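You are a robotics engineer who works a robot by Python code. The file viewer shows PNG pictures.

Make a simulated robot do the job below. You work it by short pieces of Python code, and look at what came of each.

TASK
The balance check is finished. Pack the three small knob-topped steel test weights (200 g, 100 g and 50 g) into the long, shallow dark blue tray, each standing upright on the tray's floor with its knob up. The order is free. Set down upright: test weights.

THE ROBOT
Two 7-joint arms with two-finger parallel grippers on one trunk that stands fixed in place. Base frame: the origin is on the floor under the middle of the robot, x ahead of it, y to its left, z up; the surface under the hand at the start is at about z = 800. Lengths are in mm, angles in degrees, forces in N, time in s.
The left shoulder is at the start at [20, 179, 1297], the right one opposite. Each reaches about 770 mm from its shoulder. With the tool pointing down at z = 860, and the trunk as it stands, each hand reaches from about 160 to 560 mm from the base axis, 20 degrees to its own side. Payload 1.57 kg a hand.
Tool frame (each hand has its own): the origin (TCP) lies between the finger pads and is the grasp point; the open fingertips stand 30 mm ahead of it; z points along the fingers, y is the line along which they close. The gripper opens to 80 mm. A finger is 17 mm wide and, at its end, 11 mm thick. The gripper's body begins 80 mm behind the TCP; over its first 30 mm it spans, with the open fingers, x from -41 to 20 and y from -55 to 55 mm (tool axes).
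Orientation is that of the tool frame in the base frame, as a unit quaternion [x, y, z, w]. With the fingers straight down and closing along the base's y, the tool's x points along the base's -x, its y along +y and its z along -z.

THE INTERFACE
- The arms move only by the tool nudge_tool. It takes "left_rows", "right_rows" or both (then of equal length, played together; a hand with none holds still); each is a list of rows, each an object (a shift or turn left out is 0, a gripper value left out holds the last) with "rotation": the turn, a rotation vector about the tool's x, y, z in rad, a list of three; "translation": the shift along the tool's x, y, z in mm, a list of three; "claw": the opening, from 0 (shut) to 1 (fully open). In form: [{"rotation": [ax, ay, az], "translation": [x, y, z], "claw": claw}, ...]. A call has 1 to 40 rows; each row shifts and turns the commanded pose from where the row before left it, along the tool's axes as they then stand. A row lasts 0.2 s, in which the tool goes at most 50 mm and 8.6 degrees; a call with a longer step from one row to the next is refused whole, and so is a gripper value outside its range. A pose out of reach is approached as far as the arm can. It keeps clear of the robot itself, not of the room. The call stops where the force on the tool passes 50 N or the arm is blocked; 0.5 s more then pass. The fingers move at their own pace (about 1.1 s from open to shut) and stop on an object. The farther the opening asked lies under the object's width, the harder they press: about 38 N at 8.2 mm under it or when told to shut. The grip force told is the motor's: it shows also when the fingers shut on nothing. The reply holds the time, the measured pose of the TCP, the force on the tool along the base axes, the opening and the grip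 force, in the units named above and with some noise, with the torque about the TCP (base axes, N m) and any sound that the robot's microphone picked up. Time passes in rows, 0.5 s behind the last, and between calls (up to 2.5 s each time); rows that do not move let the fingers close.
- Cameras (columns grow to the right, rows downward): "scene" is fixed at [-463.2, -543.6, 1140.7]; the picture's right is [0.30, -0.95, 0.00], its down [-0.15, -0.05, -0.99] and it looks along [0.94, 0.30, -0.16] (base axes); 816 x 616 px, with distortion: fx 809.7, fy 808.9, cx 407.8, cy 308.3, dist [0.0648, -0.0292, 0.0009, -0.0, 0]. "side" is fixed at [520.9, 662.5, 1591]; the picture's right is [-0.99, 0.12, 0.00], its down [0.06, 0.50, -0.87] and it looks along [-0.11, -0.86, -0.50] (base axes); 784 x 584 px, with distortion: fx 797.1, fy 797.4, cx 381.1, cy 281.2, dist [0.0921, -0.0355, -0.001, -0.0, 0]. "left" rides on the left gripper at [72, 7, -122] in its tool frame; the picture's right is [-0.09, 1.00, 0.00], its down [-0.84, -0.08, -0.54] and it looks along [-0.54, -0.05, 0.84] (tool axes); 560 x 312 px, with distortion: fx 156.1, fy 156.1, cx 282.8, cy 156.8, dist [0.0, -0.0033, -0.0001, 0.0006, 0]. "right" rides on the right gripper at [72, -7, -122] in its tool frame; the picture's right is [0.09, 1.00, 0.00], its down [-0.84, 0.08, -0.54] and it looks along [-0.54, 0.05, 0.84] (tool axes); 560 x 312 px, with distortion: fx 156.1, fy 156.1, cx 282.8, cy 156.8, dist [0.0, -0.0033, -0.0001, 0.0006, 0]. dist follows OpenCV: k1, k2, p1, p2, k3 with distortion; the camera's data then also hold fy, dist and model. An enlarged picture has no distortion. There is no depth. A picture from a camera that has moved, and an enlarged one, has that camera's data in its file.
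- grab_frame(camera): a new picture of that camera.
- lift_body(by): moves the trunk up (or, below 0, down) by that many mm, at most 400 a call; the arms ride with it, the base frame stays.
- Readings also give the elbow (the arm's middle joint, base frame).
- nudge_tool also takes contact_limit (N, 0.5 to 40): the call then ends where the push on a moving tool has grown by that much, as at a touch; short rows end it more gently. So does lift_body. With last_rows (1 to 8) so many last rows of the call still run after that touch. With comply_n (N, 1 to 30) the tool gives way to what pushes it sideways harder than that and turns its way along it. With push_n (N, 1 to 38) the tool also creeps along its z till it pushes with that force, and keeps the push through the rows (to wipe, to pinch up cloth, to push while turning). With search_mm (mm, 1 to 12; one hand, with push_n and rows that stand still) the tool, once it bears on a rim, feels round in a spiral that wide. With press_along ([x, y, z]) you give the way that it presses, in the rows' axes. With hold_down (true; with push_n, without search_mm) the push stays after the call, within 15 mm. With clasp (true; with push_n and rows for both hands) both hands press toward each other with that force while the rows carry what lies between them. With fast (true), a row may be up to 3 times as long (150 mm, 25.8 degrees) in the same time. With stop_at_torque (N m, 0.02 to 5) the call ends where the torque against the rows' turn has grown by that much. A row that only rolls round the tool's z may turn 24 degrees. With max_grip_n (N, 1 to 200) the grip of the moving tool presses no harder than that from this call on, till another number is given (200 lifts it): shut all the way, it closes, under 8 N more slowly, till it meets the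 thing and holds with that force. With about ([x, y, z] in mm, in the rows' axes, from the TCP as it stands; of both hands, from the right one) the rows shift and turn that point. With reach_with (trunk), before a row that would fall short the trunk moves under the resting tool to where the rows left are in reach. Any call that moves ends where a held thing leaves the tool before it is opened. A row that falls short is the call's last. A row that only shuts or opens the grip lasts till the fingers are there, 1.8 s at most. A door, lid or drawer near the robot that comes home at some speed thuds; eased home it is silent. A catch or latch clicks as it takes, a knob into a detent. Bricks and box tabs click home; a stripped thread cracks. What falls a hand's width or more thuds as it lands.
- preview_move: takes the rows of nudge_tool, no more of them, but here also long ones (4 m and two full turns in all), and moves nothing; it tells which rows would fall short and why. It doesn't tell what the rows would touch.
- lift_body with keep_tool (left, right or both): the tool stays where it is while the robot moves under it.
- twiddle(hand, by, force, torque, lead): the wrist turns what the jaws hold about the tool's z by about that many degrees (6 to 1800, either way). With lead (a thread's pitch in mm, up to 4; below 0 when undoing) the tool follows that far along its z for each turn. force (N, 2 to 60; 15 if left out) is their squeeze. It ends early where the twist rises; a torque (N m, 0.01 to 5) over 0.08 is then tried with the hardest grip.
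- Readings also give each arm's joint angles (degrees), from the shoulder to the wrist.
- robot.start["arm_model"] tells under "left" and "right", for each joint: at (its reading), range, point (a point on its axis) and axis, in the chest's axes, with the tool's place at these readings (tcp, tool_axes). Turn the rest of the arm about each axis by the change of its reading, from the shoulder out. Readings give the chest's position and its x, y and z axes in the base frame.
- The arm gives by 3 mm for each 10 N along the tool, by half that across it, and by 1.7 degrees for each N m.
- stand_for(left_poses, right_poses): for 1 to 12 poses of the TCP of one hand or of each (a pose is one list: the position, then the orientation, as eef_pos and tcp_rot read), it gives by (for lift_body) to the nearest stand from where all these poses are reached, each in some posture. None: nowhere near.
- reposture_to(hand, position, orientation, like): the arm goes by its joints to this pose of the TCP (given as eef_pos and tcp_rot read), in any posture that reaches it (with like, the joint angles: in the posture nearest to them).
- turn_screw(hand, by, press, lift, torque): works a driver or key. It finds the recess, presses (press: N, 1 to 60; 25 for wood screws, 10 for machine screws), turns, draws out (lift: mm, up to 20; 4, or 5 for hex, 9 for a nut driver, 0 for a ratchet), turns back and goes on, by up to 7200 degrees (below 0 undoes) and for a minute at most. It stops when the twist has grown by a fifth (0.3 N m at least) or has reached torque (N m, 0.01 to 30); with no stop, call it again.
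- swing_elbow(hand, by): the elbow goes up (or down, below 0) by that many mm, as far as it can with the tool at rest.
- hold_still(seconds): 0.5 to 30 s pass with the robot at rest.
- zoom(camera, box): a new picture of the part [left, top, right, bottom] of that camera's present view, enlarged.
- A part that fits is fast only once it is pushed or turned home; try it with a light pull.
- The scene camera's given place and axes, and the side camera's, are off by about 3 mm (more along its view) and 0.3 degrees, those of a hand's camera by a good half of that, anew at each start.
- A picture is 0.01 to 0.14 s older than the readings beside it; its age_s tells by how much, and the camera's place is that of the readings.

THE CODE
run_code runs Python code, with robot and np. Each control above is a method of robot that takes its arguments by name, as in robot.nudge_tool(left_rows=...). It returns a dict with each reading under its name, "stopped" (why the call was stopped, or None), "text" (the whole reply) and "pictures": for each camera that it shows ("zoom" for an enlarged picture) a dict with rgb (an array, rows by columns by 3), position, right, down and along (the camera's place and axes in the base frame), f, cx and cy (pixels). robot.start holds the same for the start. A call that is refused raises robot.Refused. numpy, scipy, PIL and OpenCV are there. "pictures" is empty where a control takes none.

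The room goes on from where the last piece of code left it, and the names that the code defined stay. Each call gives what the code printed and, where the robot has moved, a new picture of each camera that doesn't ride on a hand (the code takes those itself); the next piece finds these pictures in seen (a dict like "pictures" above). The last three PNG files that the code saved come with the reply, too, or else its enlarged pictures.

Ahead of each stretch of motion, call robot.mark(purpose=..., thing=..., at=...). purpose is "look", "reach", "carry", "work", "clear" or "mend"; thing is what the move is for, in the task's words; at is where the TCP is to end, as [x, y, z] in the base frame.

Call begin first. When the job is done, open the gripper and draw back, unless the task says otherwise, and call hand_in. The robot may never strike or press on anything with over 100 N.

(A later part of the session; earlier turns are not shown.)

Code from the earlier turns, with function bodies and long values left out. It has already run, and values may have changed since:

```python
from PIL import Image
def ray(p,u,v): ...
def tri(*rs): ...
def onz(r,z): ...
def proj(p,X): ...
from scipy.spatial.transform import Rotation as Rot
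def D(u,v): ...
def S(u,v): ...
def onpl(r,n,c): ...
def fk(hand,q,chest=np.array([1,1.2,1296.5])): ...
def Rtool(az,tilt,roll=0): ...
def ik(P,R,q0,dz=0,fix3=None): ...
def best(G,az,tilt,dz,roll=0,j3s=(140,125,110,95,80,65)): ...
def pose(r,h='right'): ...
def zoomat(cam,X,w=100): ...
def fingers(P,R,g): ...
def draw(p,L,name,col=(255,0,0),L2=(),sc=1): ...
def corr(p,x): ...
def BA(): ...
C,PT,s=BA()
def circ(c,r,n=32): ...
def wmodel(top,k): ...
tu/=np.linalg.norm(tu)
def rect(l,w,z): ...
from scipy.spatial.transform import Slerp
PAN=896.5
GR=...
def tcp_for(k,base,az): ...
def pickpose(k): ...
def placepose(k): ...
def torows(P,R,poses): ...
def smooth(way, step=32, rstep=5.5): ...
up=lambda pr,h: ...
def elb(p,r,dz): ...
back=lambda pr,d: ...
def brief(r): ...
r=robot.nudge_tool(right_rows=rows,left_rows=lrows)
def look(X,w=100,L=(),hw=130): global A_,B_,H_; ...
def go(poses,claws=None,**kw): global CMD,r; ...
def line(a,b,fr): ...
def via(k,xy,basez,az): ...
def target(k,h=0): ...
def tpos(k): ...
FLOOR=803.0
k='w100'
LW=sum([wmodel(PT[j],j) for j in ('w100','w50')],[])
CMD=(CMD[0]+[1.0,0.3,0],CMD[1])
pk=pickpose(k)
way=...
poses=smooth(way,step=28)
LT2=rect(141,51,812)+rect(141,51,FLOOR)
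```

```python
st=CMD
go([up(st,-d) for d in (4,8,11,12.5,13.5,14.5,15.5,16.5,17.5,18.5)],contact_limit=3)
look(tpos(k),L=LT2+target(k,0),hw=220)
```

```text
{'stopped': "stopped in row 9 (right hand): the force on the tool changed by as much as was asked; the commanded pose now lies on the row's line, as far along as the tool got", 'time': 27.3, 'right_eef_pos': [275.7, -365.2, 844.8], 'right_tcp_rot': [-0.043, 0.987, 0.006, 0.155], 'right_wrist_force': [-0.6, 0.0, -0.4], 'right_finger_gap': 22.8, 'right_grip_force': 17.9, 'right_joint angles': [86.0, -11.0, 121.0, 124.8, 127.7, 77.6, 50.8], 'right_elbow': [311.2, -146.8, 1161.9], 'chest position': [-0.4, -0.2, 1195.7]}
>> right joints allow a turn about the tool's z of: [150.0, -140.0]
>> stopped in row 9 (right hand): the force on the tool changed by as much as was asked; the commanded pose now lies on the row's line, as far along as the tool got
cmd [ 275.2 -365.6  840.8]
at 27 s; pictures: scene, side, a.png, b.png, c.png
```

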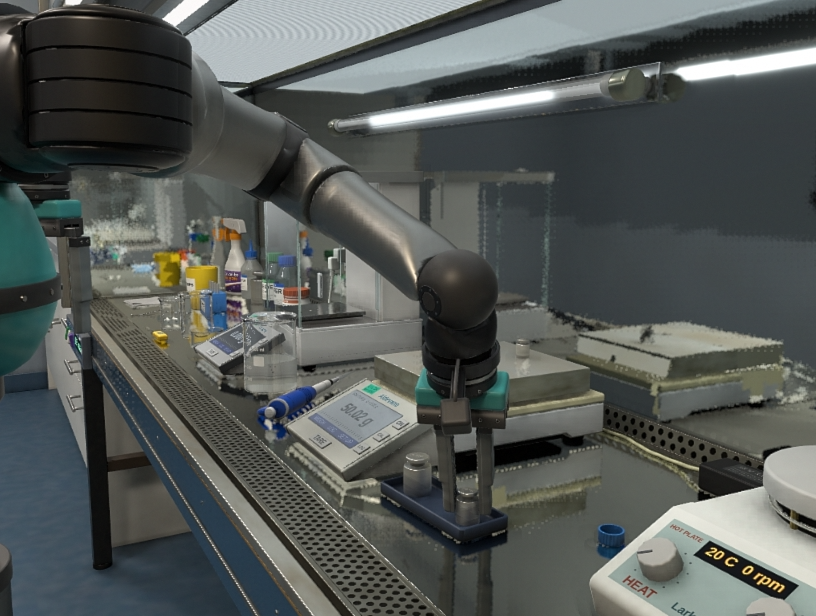

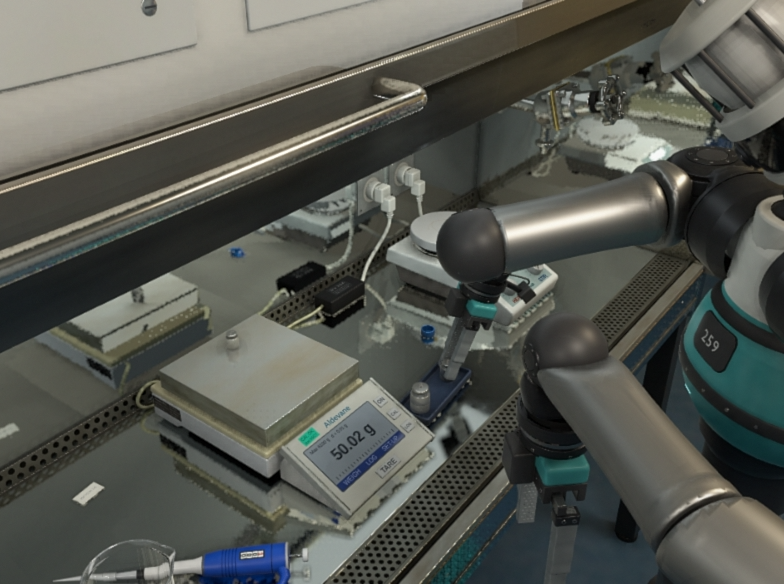

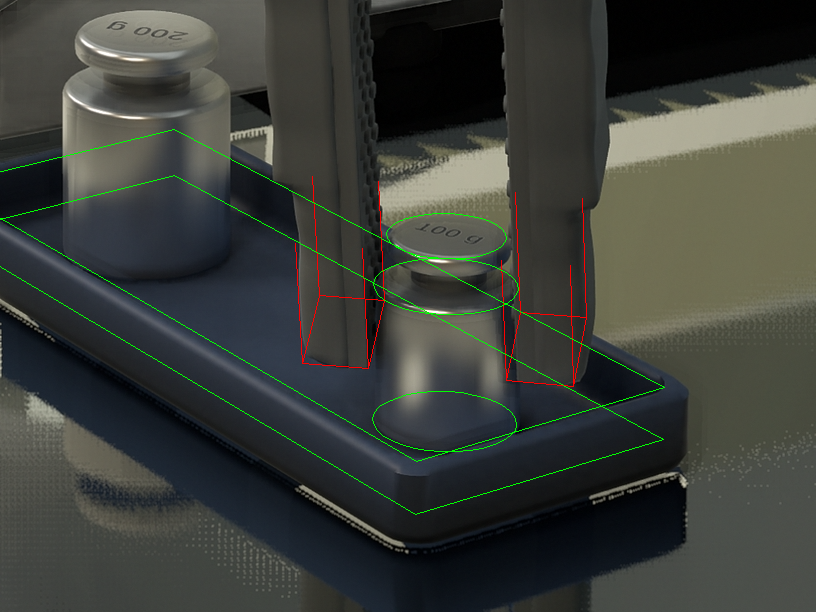

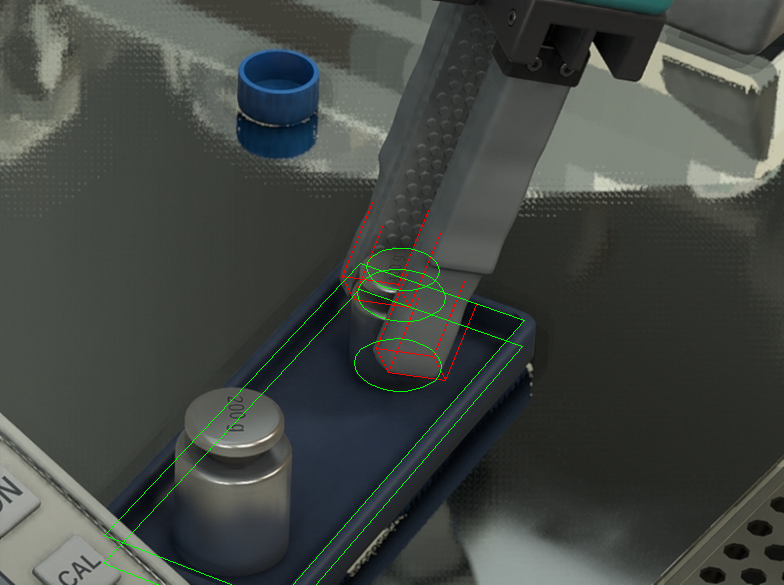

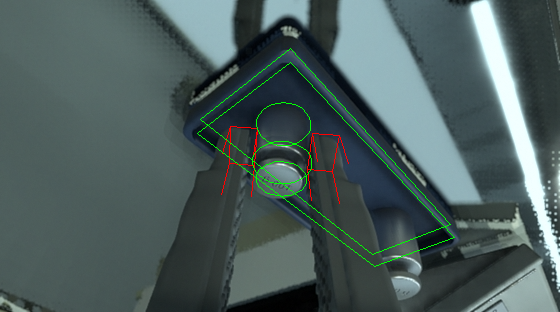

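```python
CMD=(np.array([275.6,-365.5,845.0]),st[1]);s0=CMD
robot.mark(purpose="clear",thing="100 g test weight",at=up(s0,32)[0].round().tolist())
go([s0,up(s0,6),up(s0,18),up(s0,32)],{0:32})
k='w50';GR[k]['az']=-14
pre=back(pickpose(k),36)
way=[CMD,(np.array([365,-382,925.]),Rtool(0,20)),(np.array([465,-368,966.]),Rtool(-7,23)),pre]
poses=smooth(way);pv=robot.preview_move(right_rows=torows(*CMD,poses+[pickpose(k)]))['text'];print([p.round().tolist() for p,_ in poses],pv)
if pv=='every row is in reach':
    robot.mark(purpose="reach",thing="50 g test weight",at=pickpose(k)[0].round().tolist())
    go(poses,{4:37})
LW=wmodel(PT[k],k)
look(PT[k]+[0,0,3],L=LW,hw=200)
```

```text
{'stopped': None, 'time': 28.7, 'right_eef_pos': [275.0, -365.8, 878.3], 'right_tcp_rot': [-0.043, 0.987, 0.006, 0.155], 'right_wrist_force': [0.3, 0.5, 0.5], 'right_finger_gap': 31.6, 'right_grip_force': 0.0, 'right_joint angles': [90.0, -12.0, 117.4, 128.4, 122.7, 79.6, 51.2], 'right_elbow': [310.7, -142.2, 1181.7], 'chest position': [-0.4, -0.2, 1195.7]}
>> right joints allow a turn about the tool's z of: [160.0, -180.0]
cmd [ 275.6 -365.5  877. ]
[[282.0, -368.0, 881.0], [297.0, -372.0, 890.0], [322.0, -378.0, 903.0], [348.0, -381.0, 917.0], [374.0, -382.0, 930.0], [401.0, -379.0, 944.0], [428.0, -374.0, 958.0], [456.0, -369.0, 965.0], [485.0, -366.0, 966.0], [513.0, -363.0, 966.0], [543.0, -360.0, 965.0], [571.0, -357.0, 965.0], [588.0, -356.0, 964.0], [595.0, -355.0, 963.0]] every row is in reach
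{'stopped': None, 'time': 31.9, 'right_eef_pos': [591.7, -353.8, 960.3], 'right_tcp_rot': [0.12, 0.967, -0.027, 0.221], 'right_wrist_force': [-0.7, 0.8, 1.1], 'right_finger_gap': 36.8, 'right_grip_force': 0.1, 'right_joint angles': [92.9, -10.7, 106.1, 61.4, 97.2, 57.5, 138.1], 'right_elbow': [310.2, -151.2, 1201.8], 'chest position': [-0.3, -0.3, 1195.7]}
>> right joints allow a turn about the tool's z of: [30.0, -310.0]
cmd [ 594.9 -355.   963.4]
at 32 s; pictures: scene, side, a.png, b.png, c.png
```

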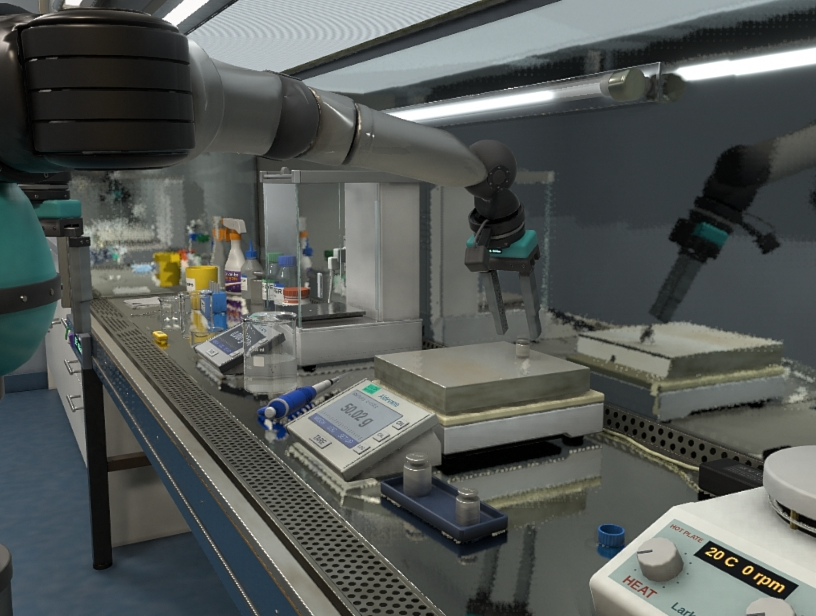

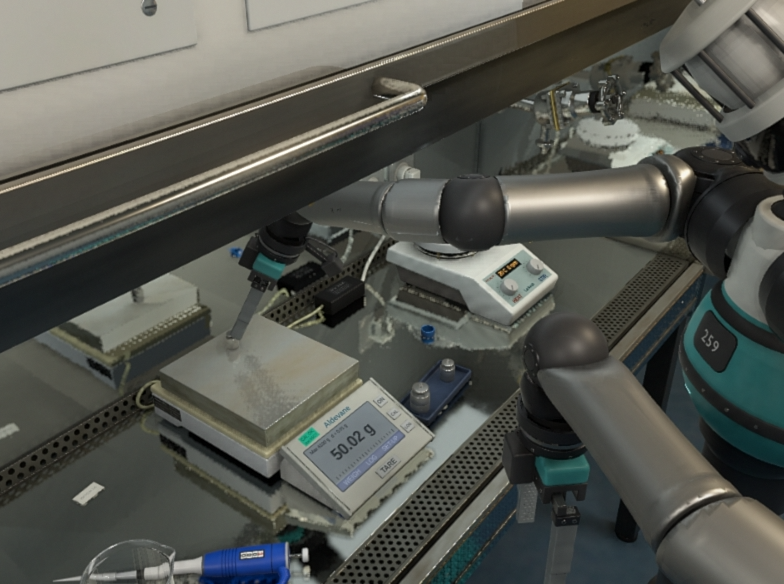

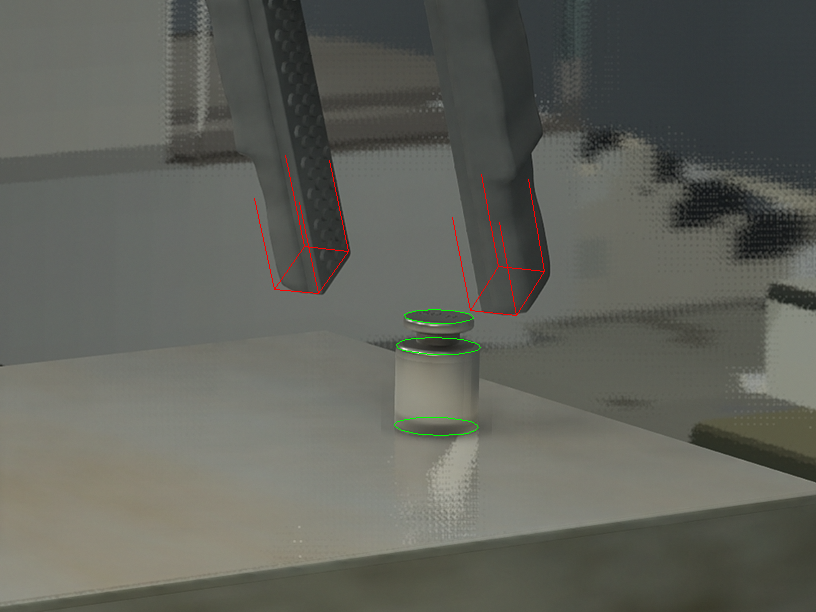

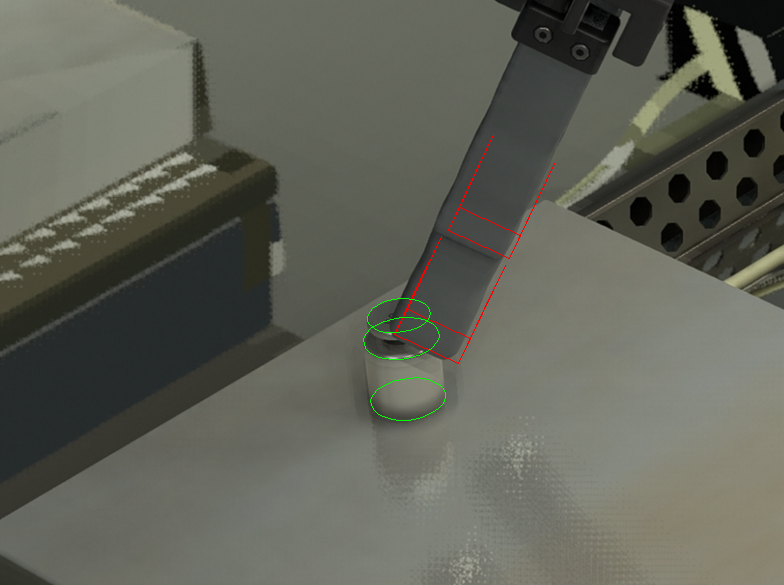

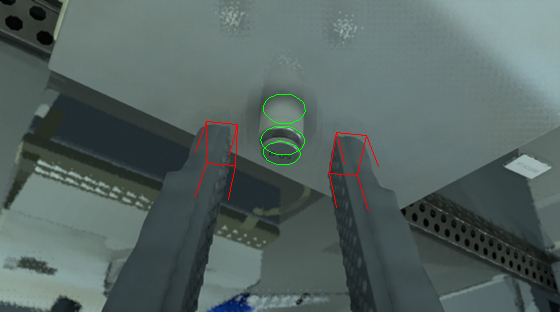

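```python
CMD=(CMD[0]+[-1.0,0.3,-1.0],CMD[1])
pk=up(pickpose(k),0.5)
go(line(CMD,pk,[.25,.55,.78,.92,1]))
if r['stopped'] is None and np.linalg.norm(pose(r)[0]-pk[0])<3 and abs(r['right_wrist_force'][2])<2:
    go([CMD],{0:0},max_grip_n=15)
zpick=pose(r)[0][2]
way=[CMD,via(k,(617,-362),PAN+16,-14),via(k,(480,-368),PAN+24,-12),via(k,(385,-372),885,-10),via(k,(316,-336),846,-12),up(placepose(k),26)]
poses=smooth(way,step=28);print([p.round().tolist() for p,_ in poses],robot.preview_move(right_rows=torows(*CMD,poses+[placepose(k)]))['text'])
look(PT[k]+[0,0,-5],L=LW,hw=200)
```

```text
{'stopped': None, 'time': 33.2, 'right_eef_pos': [609.8, -359.4, 932.4], 'right_tcp_rot': [0.119, 0.967, -0.026, 0.222], 'right_wrist_force': [0.8, -0.4, 0.1], 'right_finger_gap': 36.8, 'right_grip_force': 0.0, 'right_joint angles': [88.2, -5.9, 105.8, 50.4, 96.4, 54.9, 144.0], 'right_elbow': [311.8, -174.3, 1179.2], 'chest position': [-0.4, -0.3, 1195.7]}
>> right joints allow a turn about the tool's z of: [20.0, -320.0]
cmd [ 610.2 -358.8  931.6]
{'stopped': None, 'time': 34.5, 'right_eef_pos': [609.7, -359.5, 932.4], 'right_tcp_rot': [0.119, 0.967, -0.027, 0.222], 'right_wrist_force': [0.6, 0.1, -0.1], 'right_finger_gap': 17.9, 'right_grip_force': 12.9, 'right_joint angles': [88.2, -5.9, 105.8, 50.4, 96.4, 54.9, 144.0], 'right_elbow': [311.8, -174.3, 1179.2], 'chest position': [-0.4, -0.2, 1195.7]}
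>> right joints allow a turn about the tool's z of: [20.0, -320.0]
cmd [ 610.2 -358.8  931.6]
[[609.0, -359.0, 940.0], [604.0, -360.0, 948.0], [587.0, -361.0, 951.0], [560.0, -362.0, 953.0], [529.0, -363.0, 954.0], [497.0, -365.0, 955.0], [468.0, -366.0, 955.0], [442.0, -367.0, 951.0], [417.0, -369.0, 940.0], [392.0, -370.0, 928.0], [369.0, -370.0, 917.0], [344.0, -361.0, 907.0], [322.0, -346.0, 896.0], [307.0, -335.0, 882.0], [301.0, -330.0, 869.0], [300.0, -329.0, 864.0]] every row is in reach
at 35 s; pictures: scene, side, a.png, b.png, c.png
```

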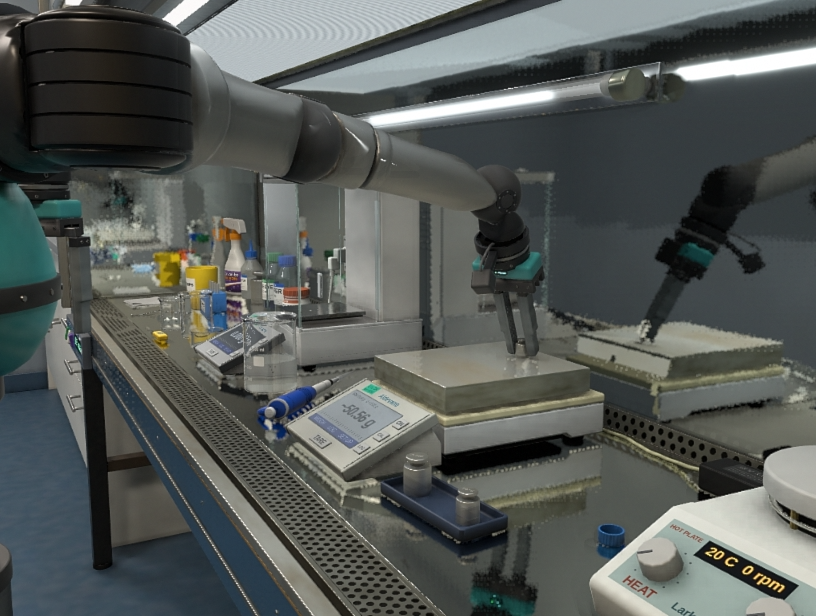

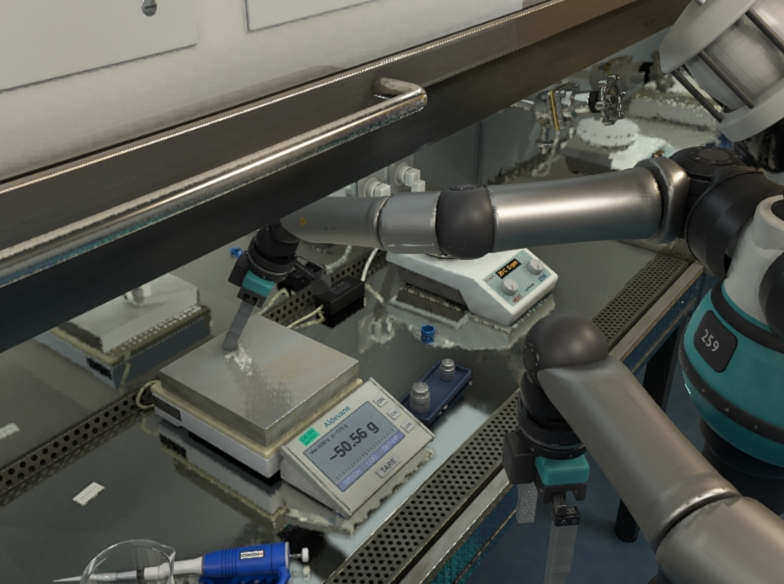

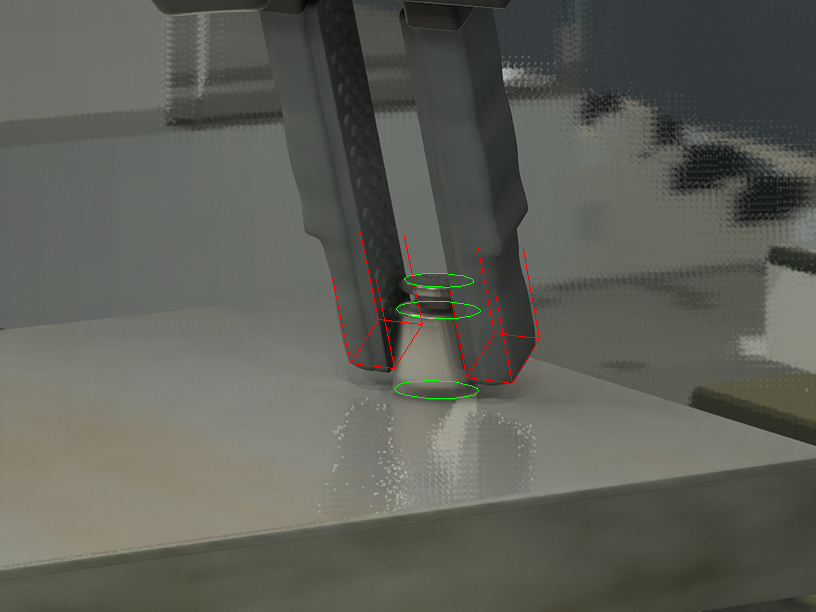

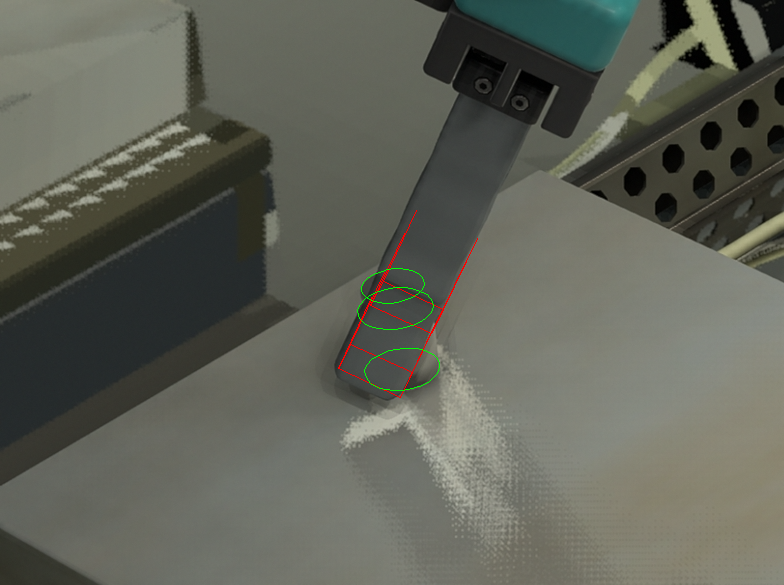

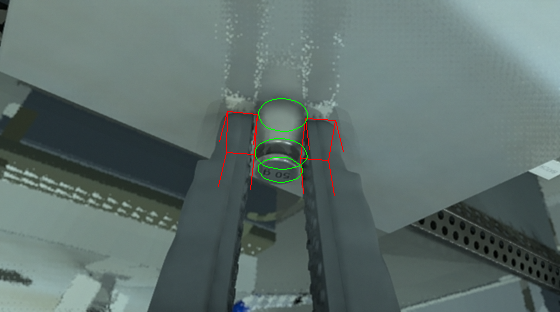

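```python
robot.mark(purpose="carry",thing="50 g test weight",at=placepose(k)[0].round().tolist())
go(poses)
look(tpos(k)+[0,0,8],L=LT2+target(k,26),hw=220)
```

```text
{'stopped': None, 'time': 38.2, 'right_eef_pos': [300.0, -329.2, 865.3], 'right_tcp_rot': [0.101, 0.969, -0.022, 0.222], 'right_wrist_force': [-0.6, -0.6, -0.1], 'right_finger_gap': 17.9, 'right_grip_force': 12.2, 'right_joint angles': [96.6, -17.9, 132.0, 134.3, 141.7, 69.2, 58.6], 'right_elbow': [302.1, -107.2, 1208.1], 'chest position': [-0.6, -0.0, 1193.9]}
>> right joints allow a turn about the tool's z of: [130.0, -230.0]
cmd [ 299.9 -328.9  863.6]
at 38 s; pictures: scene, side, a.png, b.png, c.png
```

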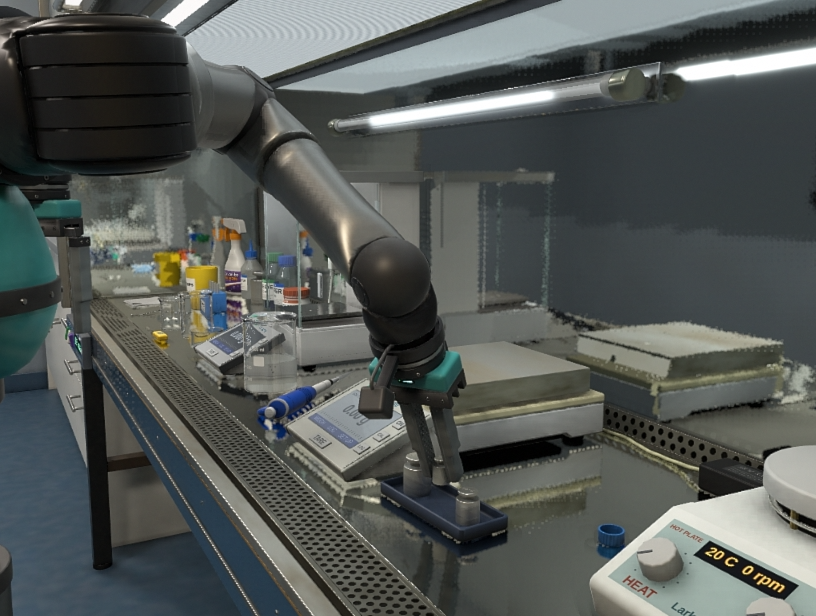

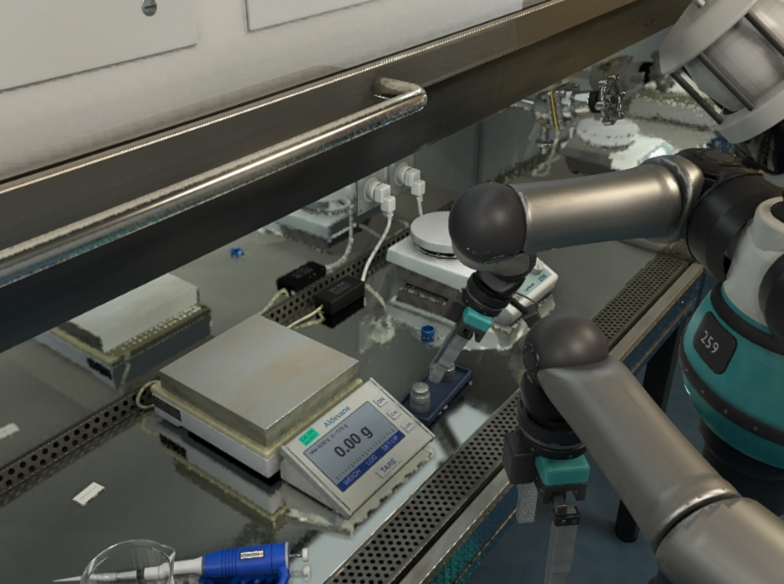

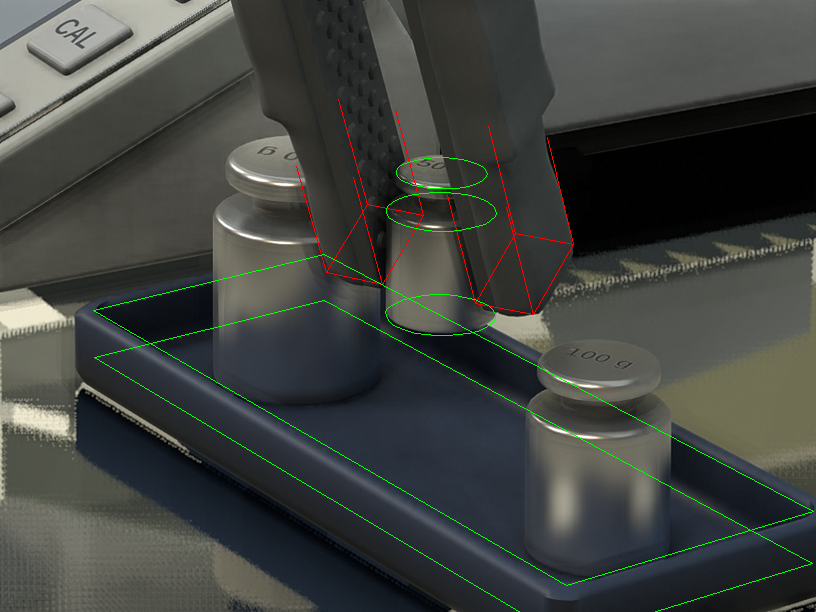

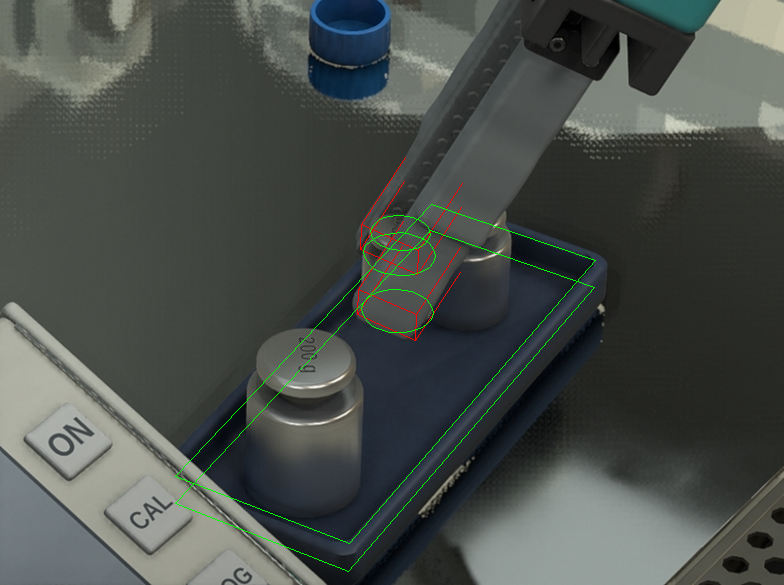

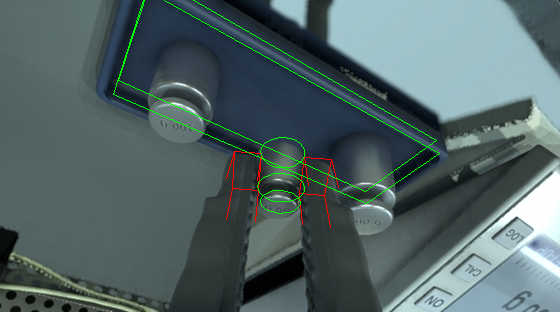

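```python
st=(CMD[0]+0.7*tu,CMD[1])
go([up(st,-d) for d in (5,10,15,19.5,22.5,24,25,26,27,28,29,30,31)],contact_limit=2.5)
print('expected',zpick-PAN+FLOOR)
look(tpos(k),L=LT2+target(k,0),hw=220)
```

```text
{'stopped': "stopped in row 11 (right hand): the force on the tool changed by as much as was asked; the commanded pose now lies on the row's line, as far along as the tool got", 'time': 40.8, 'right_eef_pos': [300.3, -328.2, 837.9], 'right_tcp_rot': [0.101, 0.969, -0.022, 0.222], 'right_wrist_force': [0.0, -0.5, -0.8], 'right_finger_gap': 17.9, 'right_grip_force': 12.5, 'right_joint angles': [92.3, -17.2, 134.2, 130.9, 146.2, 68.7, 57.8], 'right_elbow': [305.9, -112.5, 1182.1], 'chest position': [-0.7, -0.0, 1193.9]}
>> right joints allow a turn about the tool's z of: [130.0, -240.0]
>> stopped in row 11 (right hand): the force on the tool changed by as much as was asked; the commanded pose now lies on the row's line, as far along as the tool got
cmd [ 300.3 -328.3  832.6]
expected 838.9
at 41 s; pictures: scene, side, a.png, b.png, c.png
```

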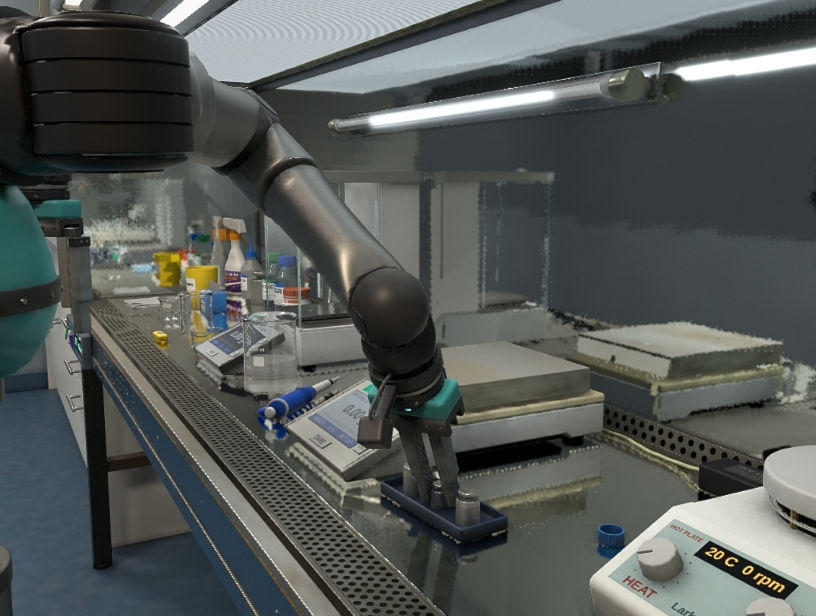

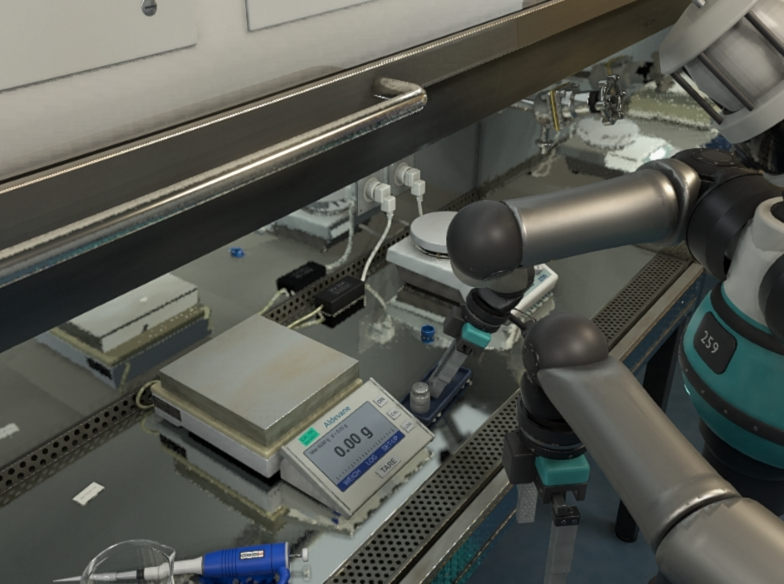

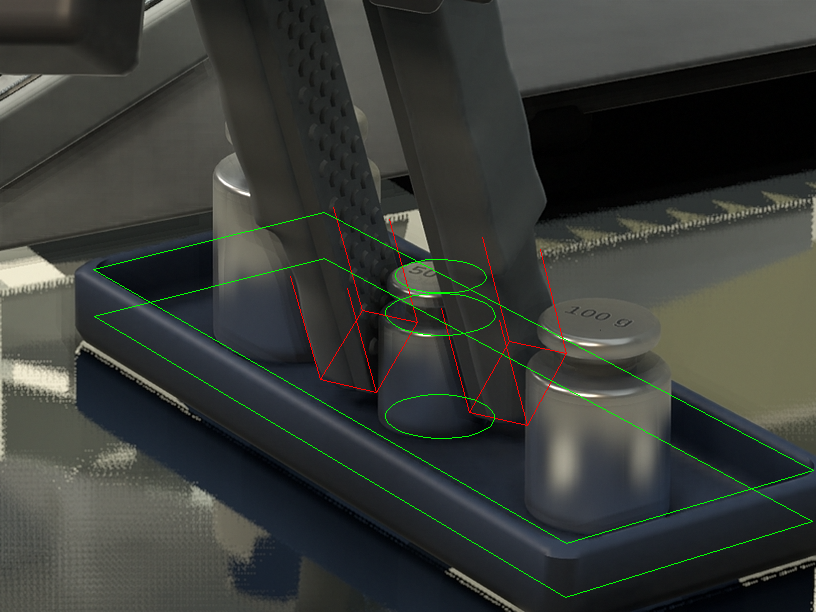

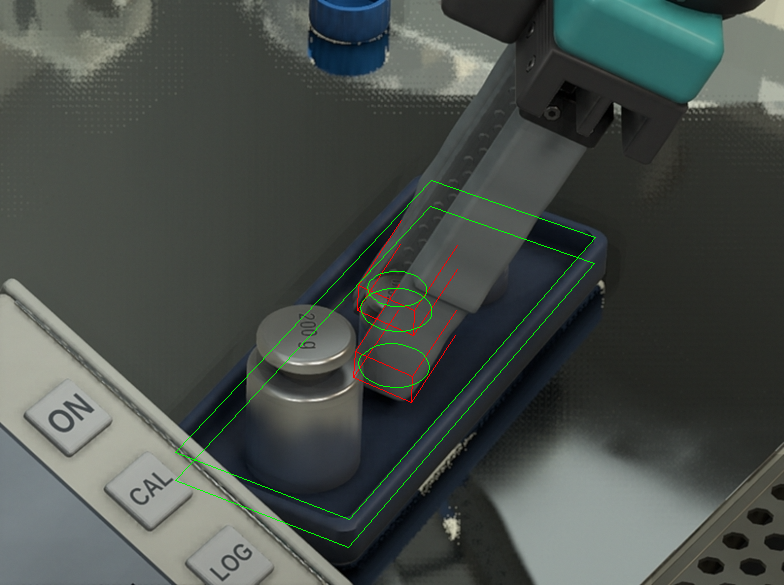

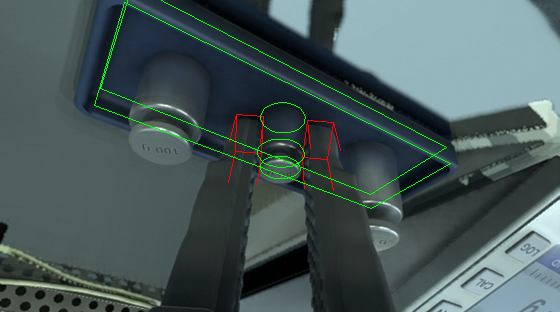

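```python
CMD=(np.array([300.3,-328.3,837.8]),st[1]);s0=CMD
end=(np.array([300,-410,960.]),Rtool(0,14))
poses=[s0,up(s0,6),up(s0,17),up(s0,32),up(s0,50)]
mid=up(s0,50);sl=Slerp([0,1],Rot.from_matrix([mid[1],end[1]]))
for fz,fx in [(.27,.1),(.52,.3),(.73,.55),(.88,.78),(.97,.93),(1,1)]:
    d=end[0]-mid[0];poses.append((mid[0]+d*np.array([fx,fx,fz]),sl(fx).as_matrix()))
print(elb(*end,-100));pv=robot.preview_move(right_rows=torows(*CMD,poses))['text'];print(pv)
if pv=='every row is in reach':
    robot.mark(purpose="clear",thing="50 g test weight",at=end[0].tolist())
    go(poses,{0:26,6:40,7:54,8:68,9:80})
for nm,cam,w in (('a','scene',150),('b','side',132)):
    Image.fromarray(zoomat(cam,tpos(k),w)['rgb']).save(nm+'.png')
Image.fromarray(zoomat('right',tpos(k),200)['rgb']).save('c.png')
```

```text
([([162, 40, 146, 121, -39, 14, 169], [110, -376, 1393])], [([70, -11, 80, 121, 118, 108, 78], [296, -151, 1101])])
every row is in reach
{'stopped': None, 'time': 43.8, 'right_eef_pos': [299.0, -410.6, 961.4], 'right_tcp_rot': [0.001, 0.993, 0.0, 0.122], 'right_wrist_force': [0.4, -0.6, 1.1], 'right_finger_gap': 79.5, 'right_grip_force': 0.1, 'right_joint angles': [106.9, -7.5, 110.2, 120.7, 97.7, 71.4, 66.1], 'right_elbow': [300.2, -167.3, 1267.5], 'chest position': [-0.7, 0.1, 1193.9]}
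>> right joints allow a turn about the tool's z of: [100.0, -240.0]
cmd [ 300. -410.  960.]
at 44 s; pictures: scene, side, a.png, b.png, c.png
```

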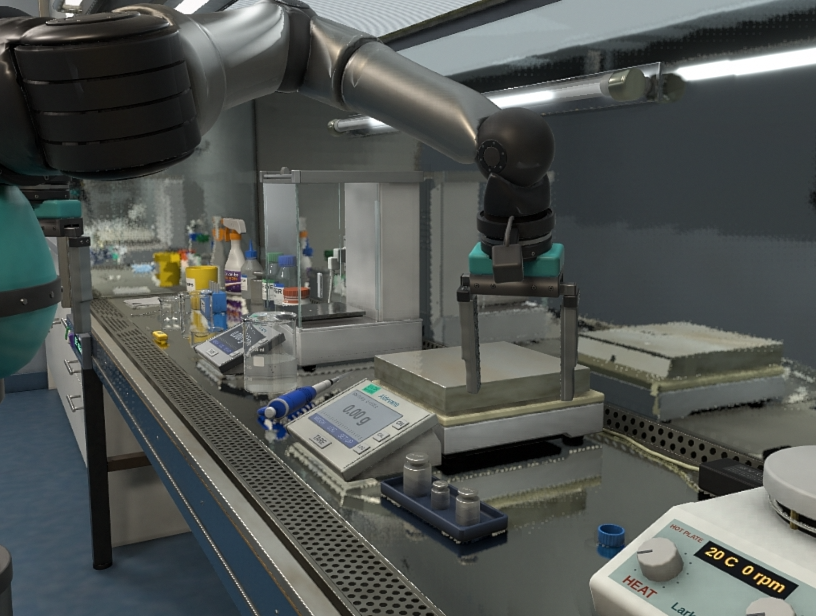

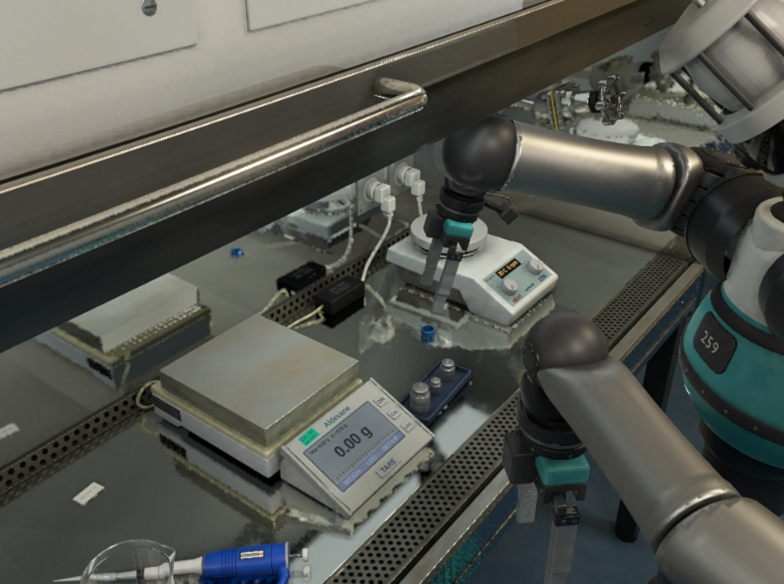

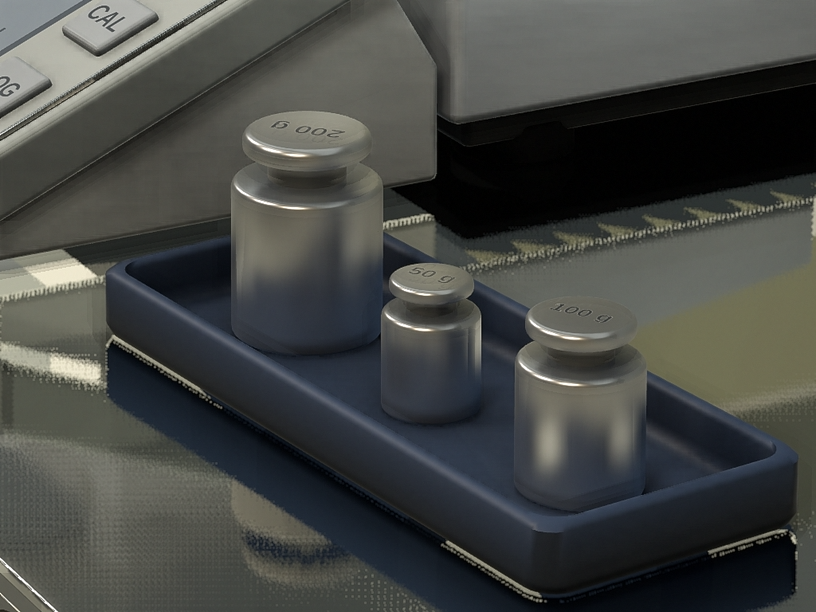

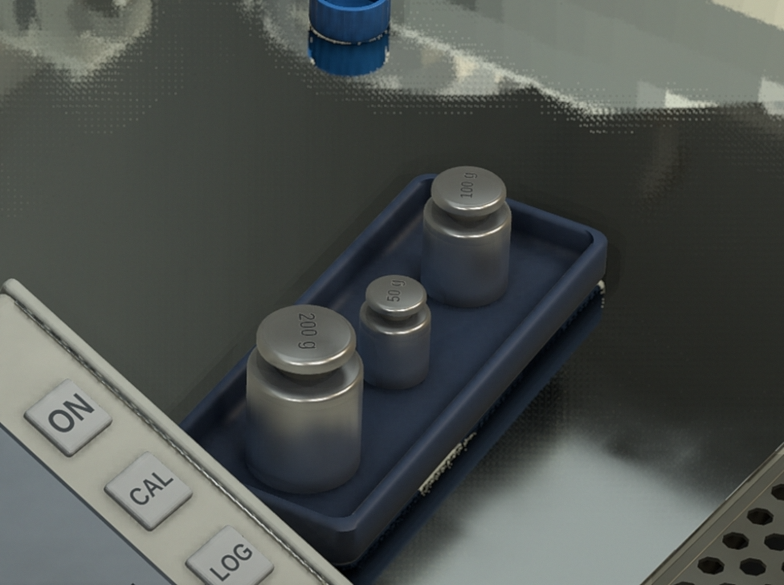

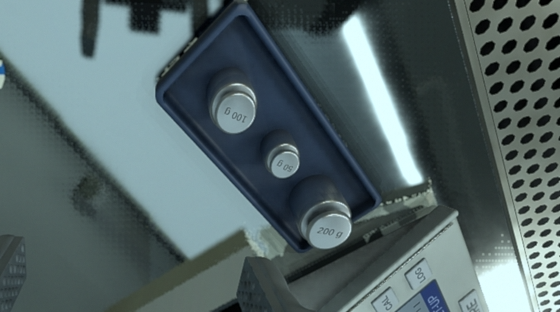

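Request:
hand_in()

```text
Handed in.
```

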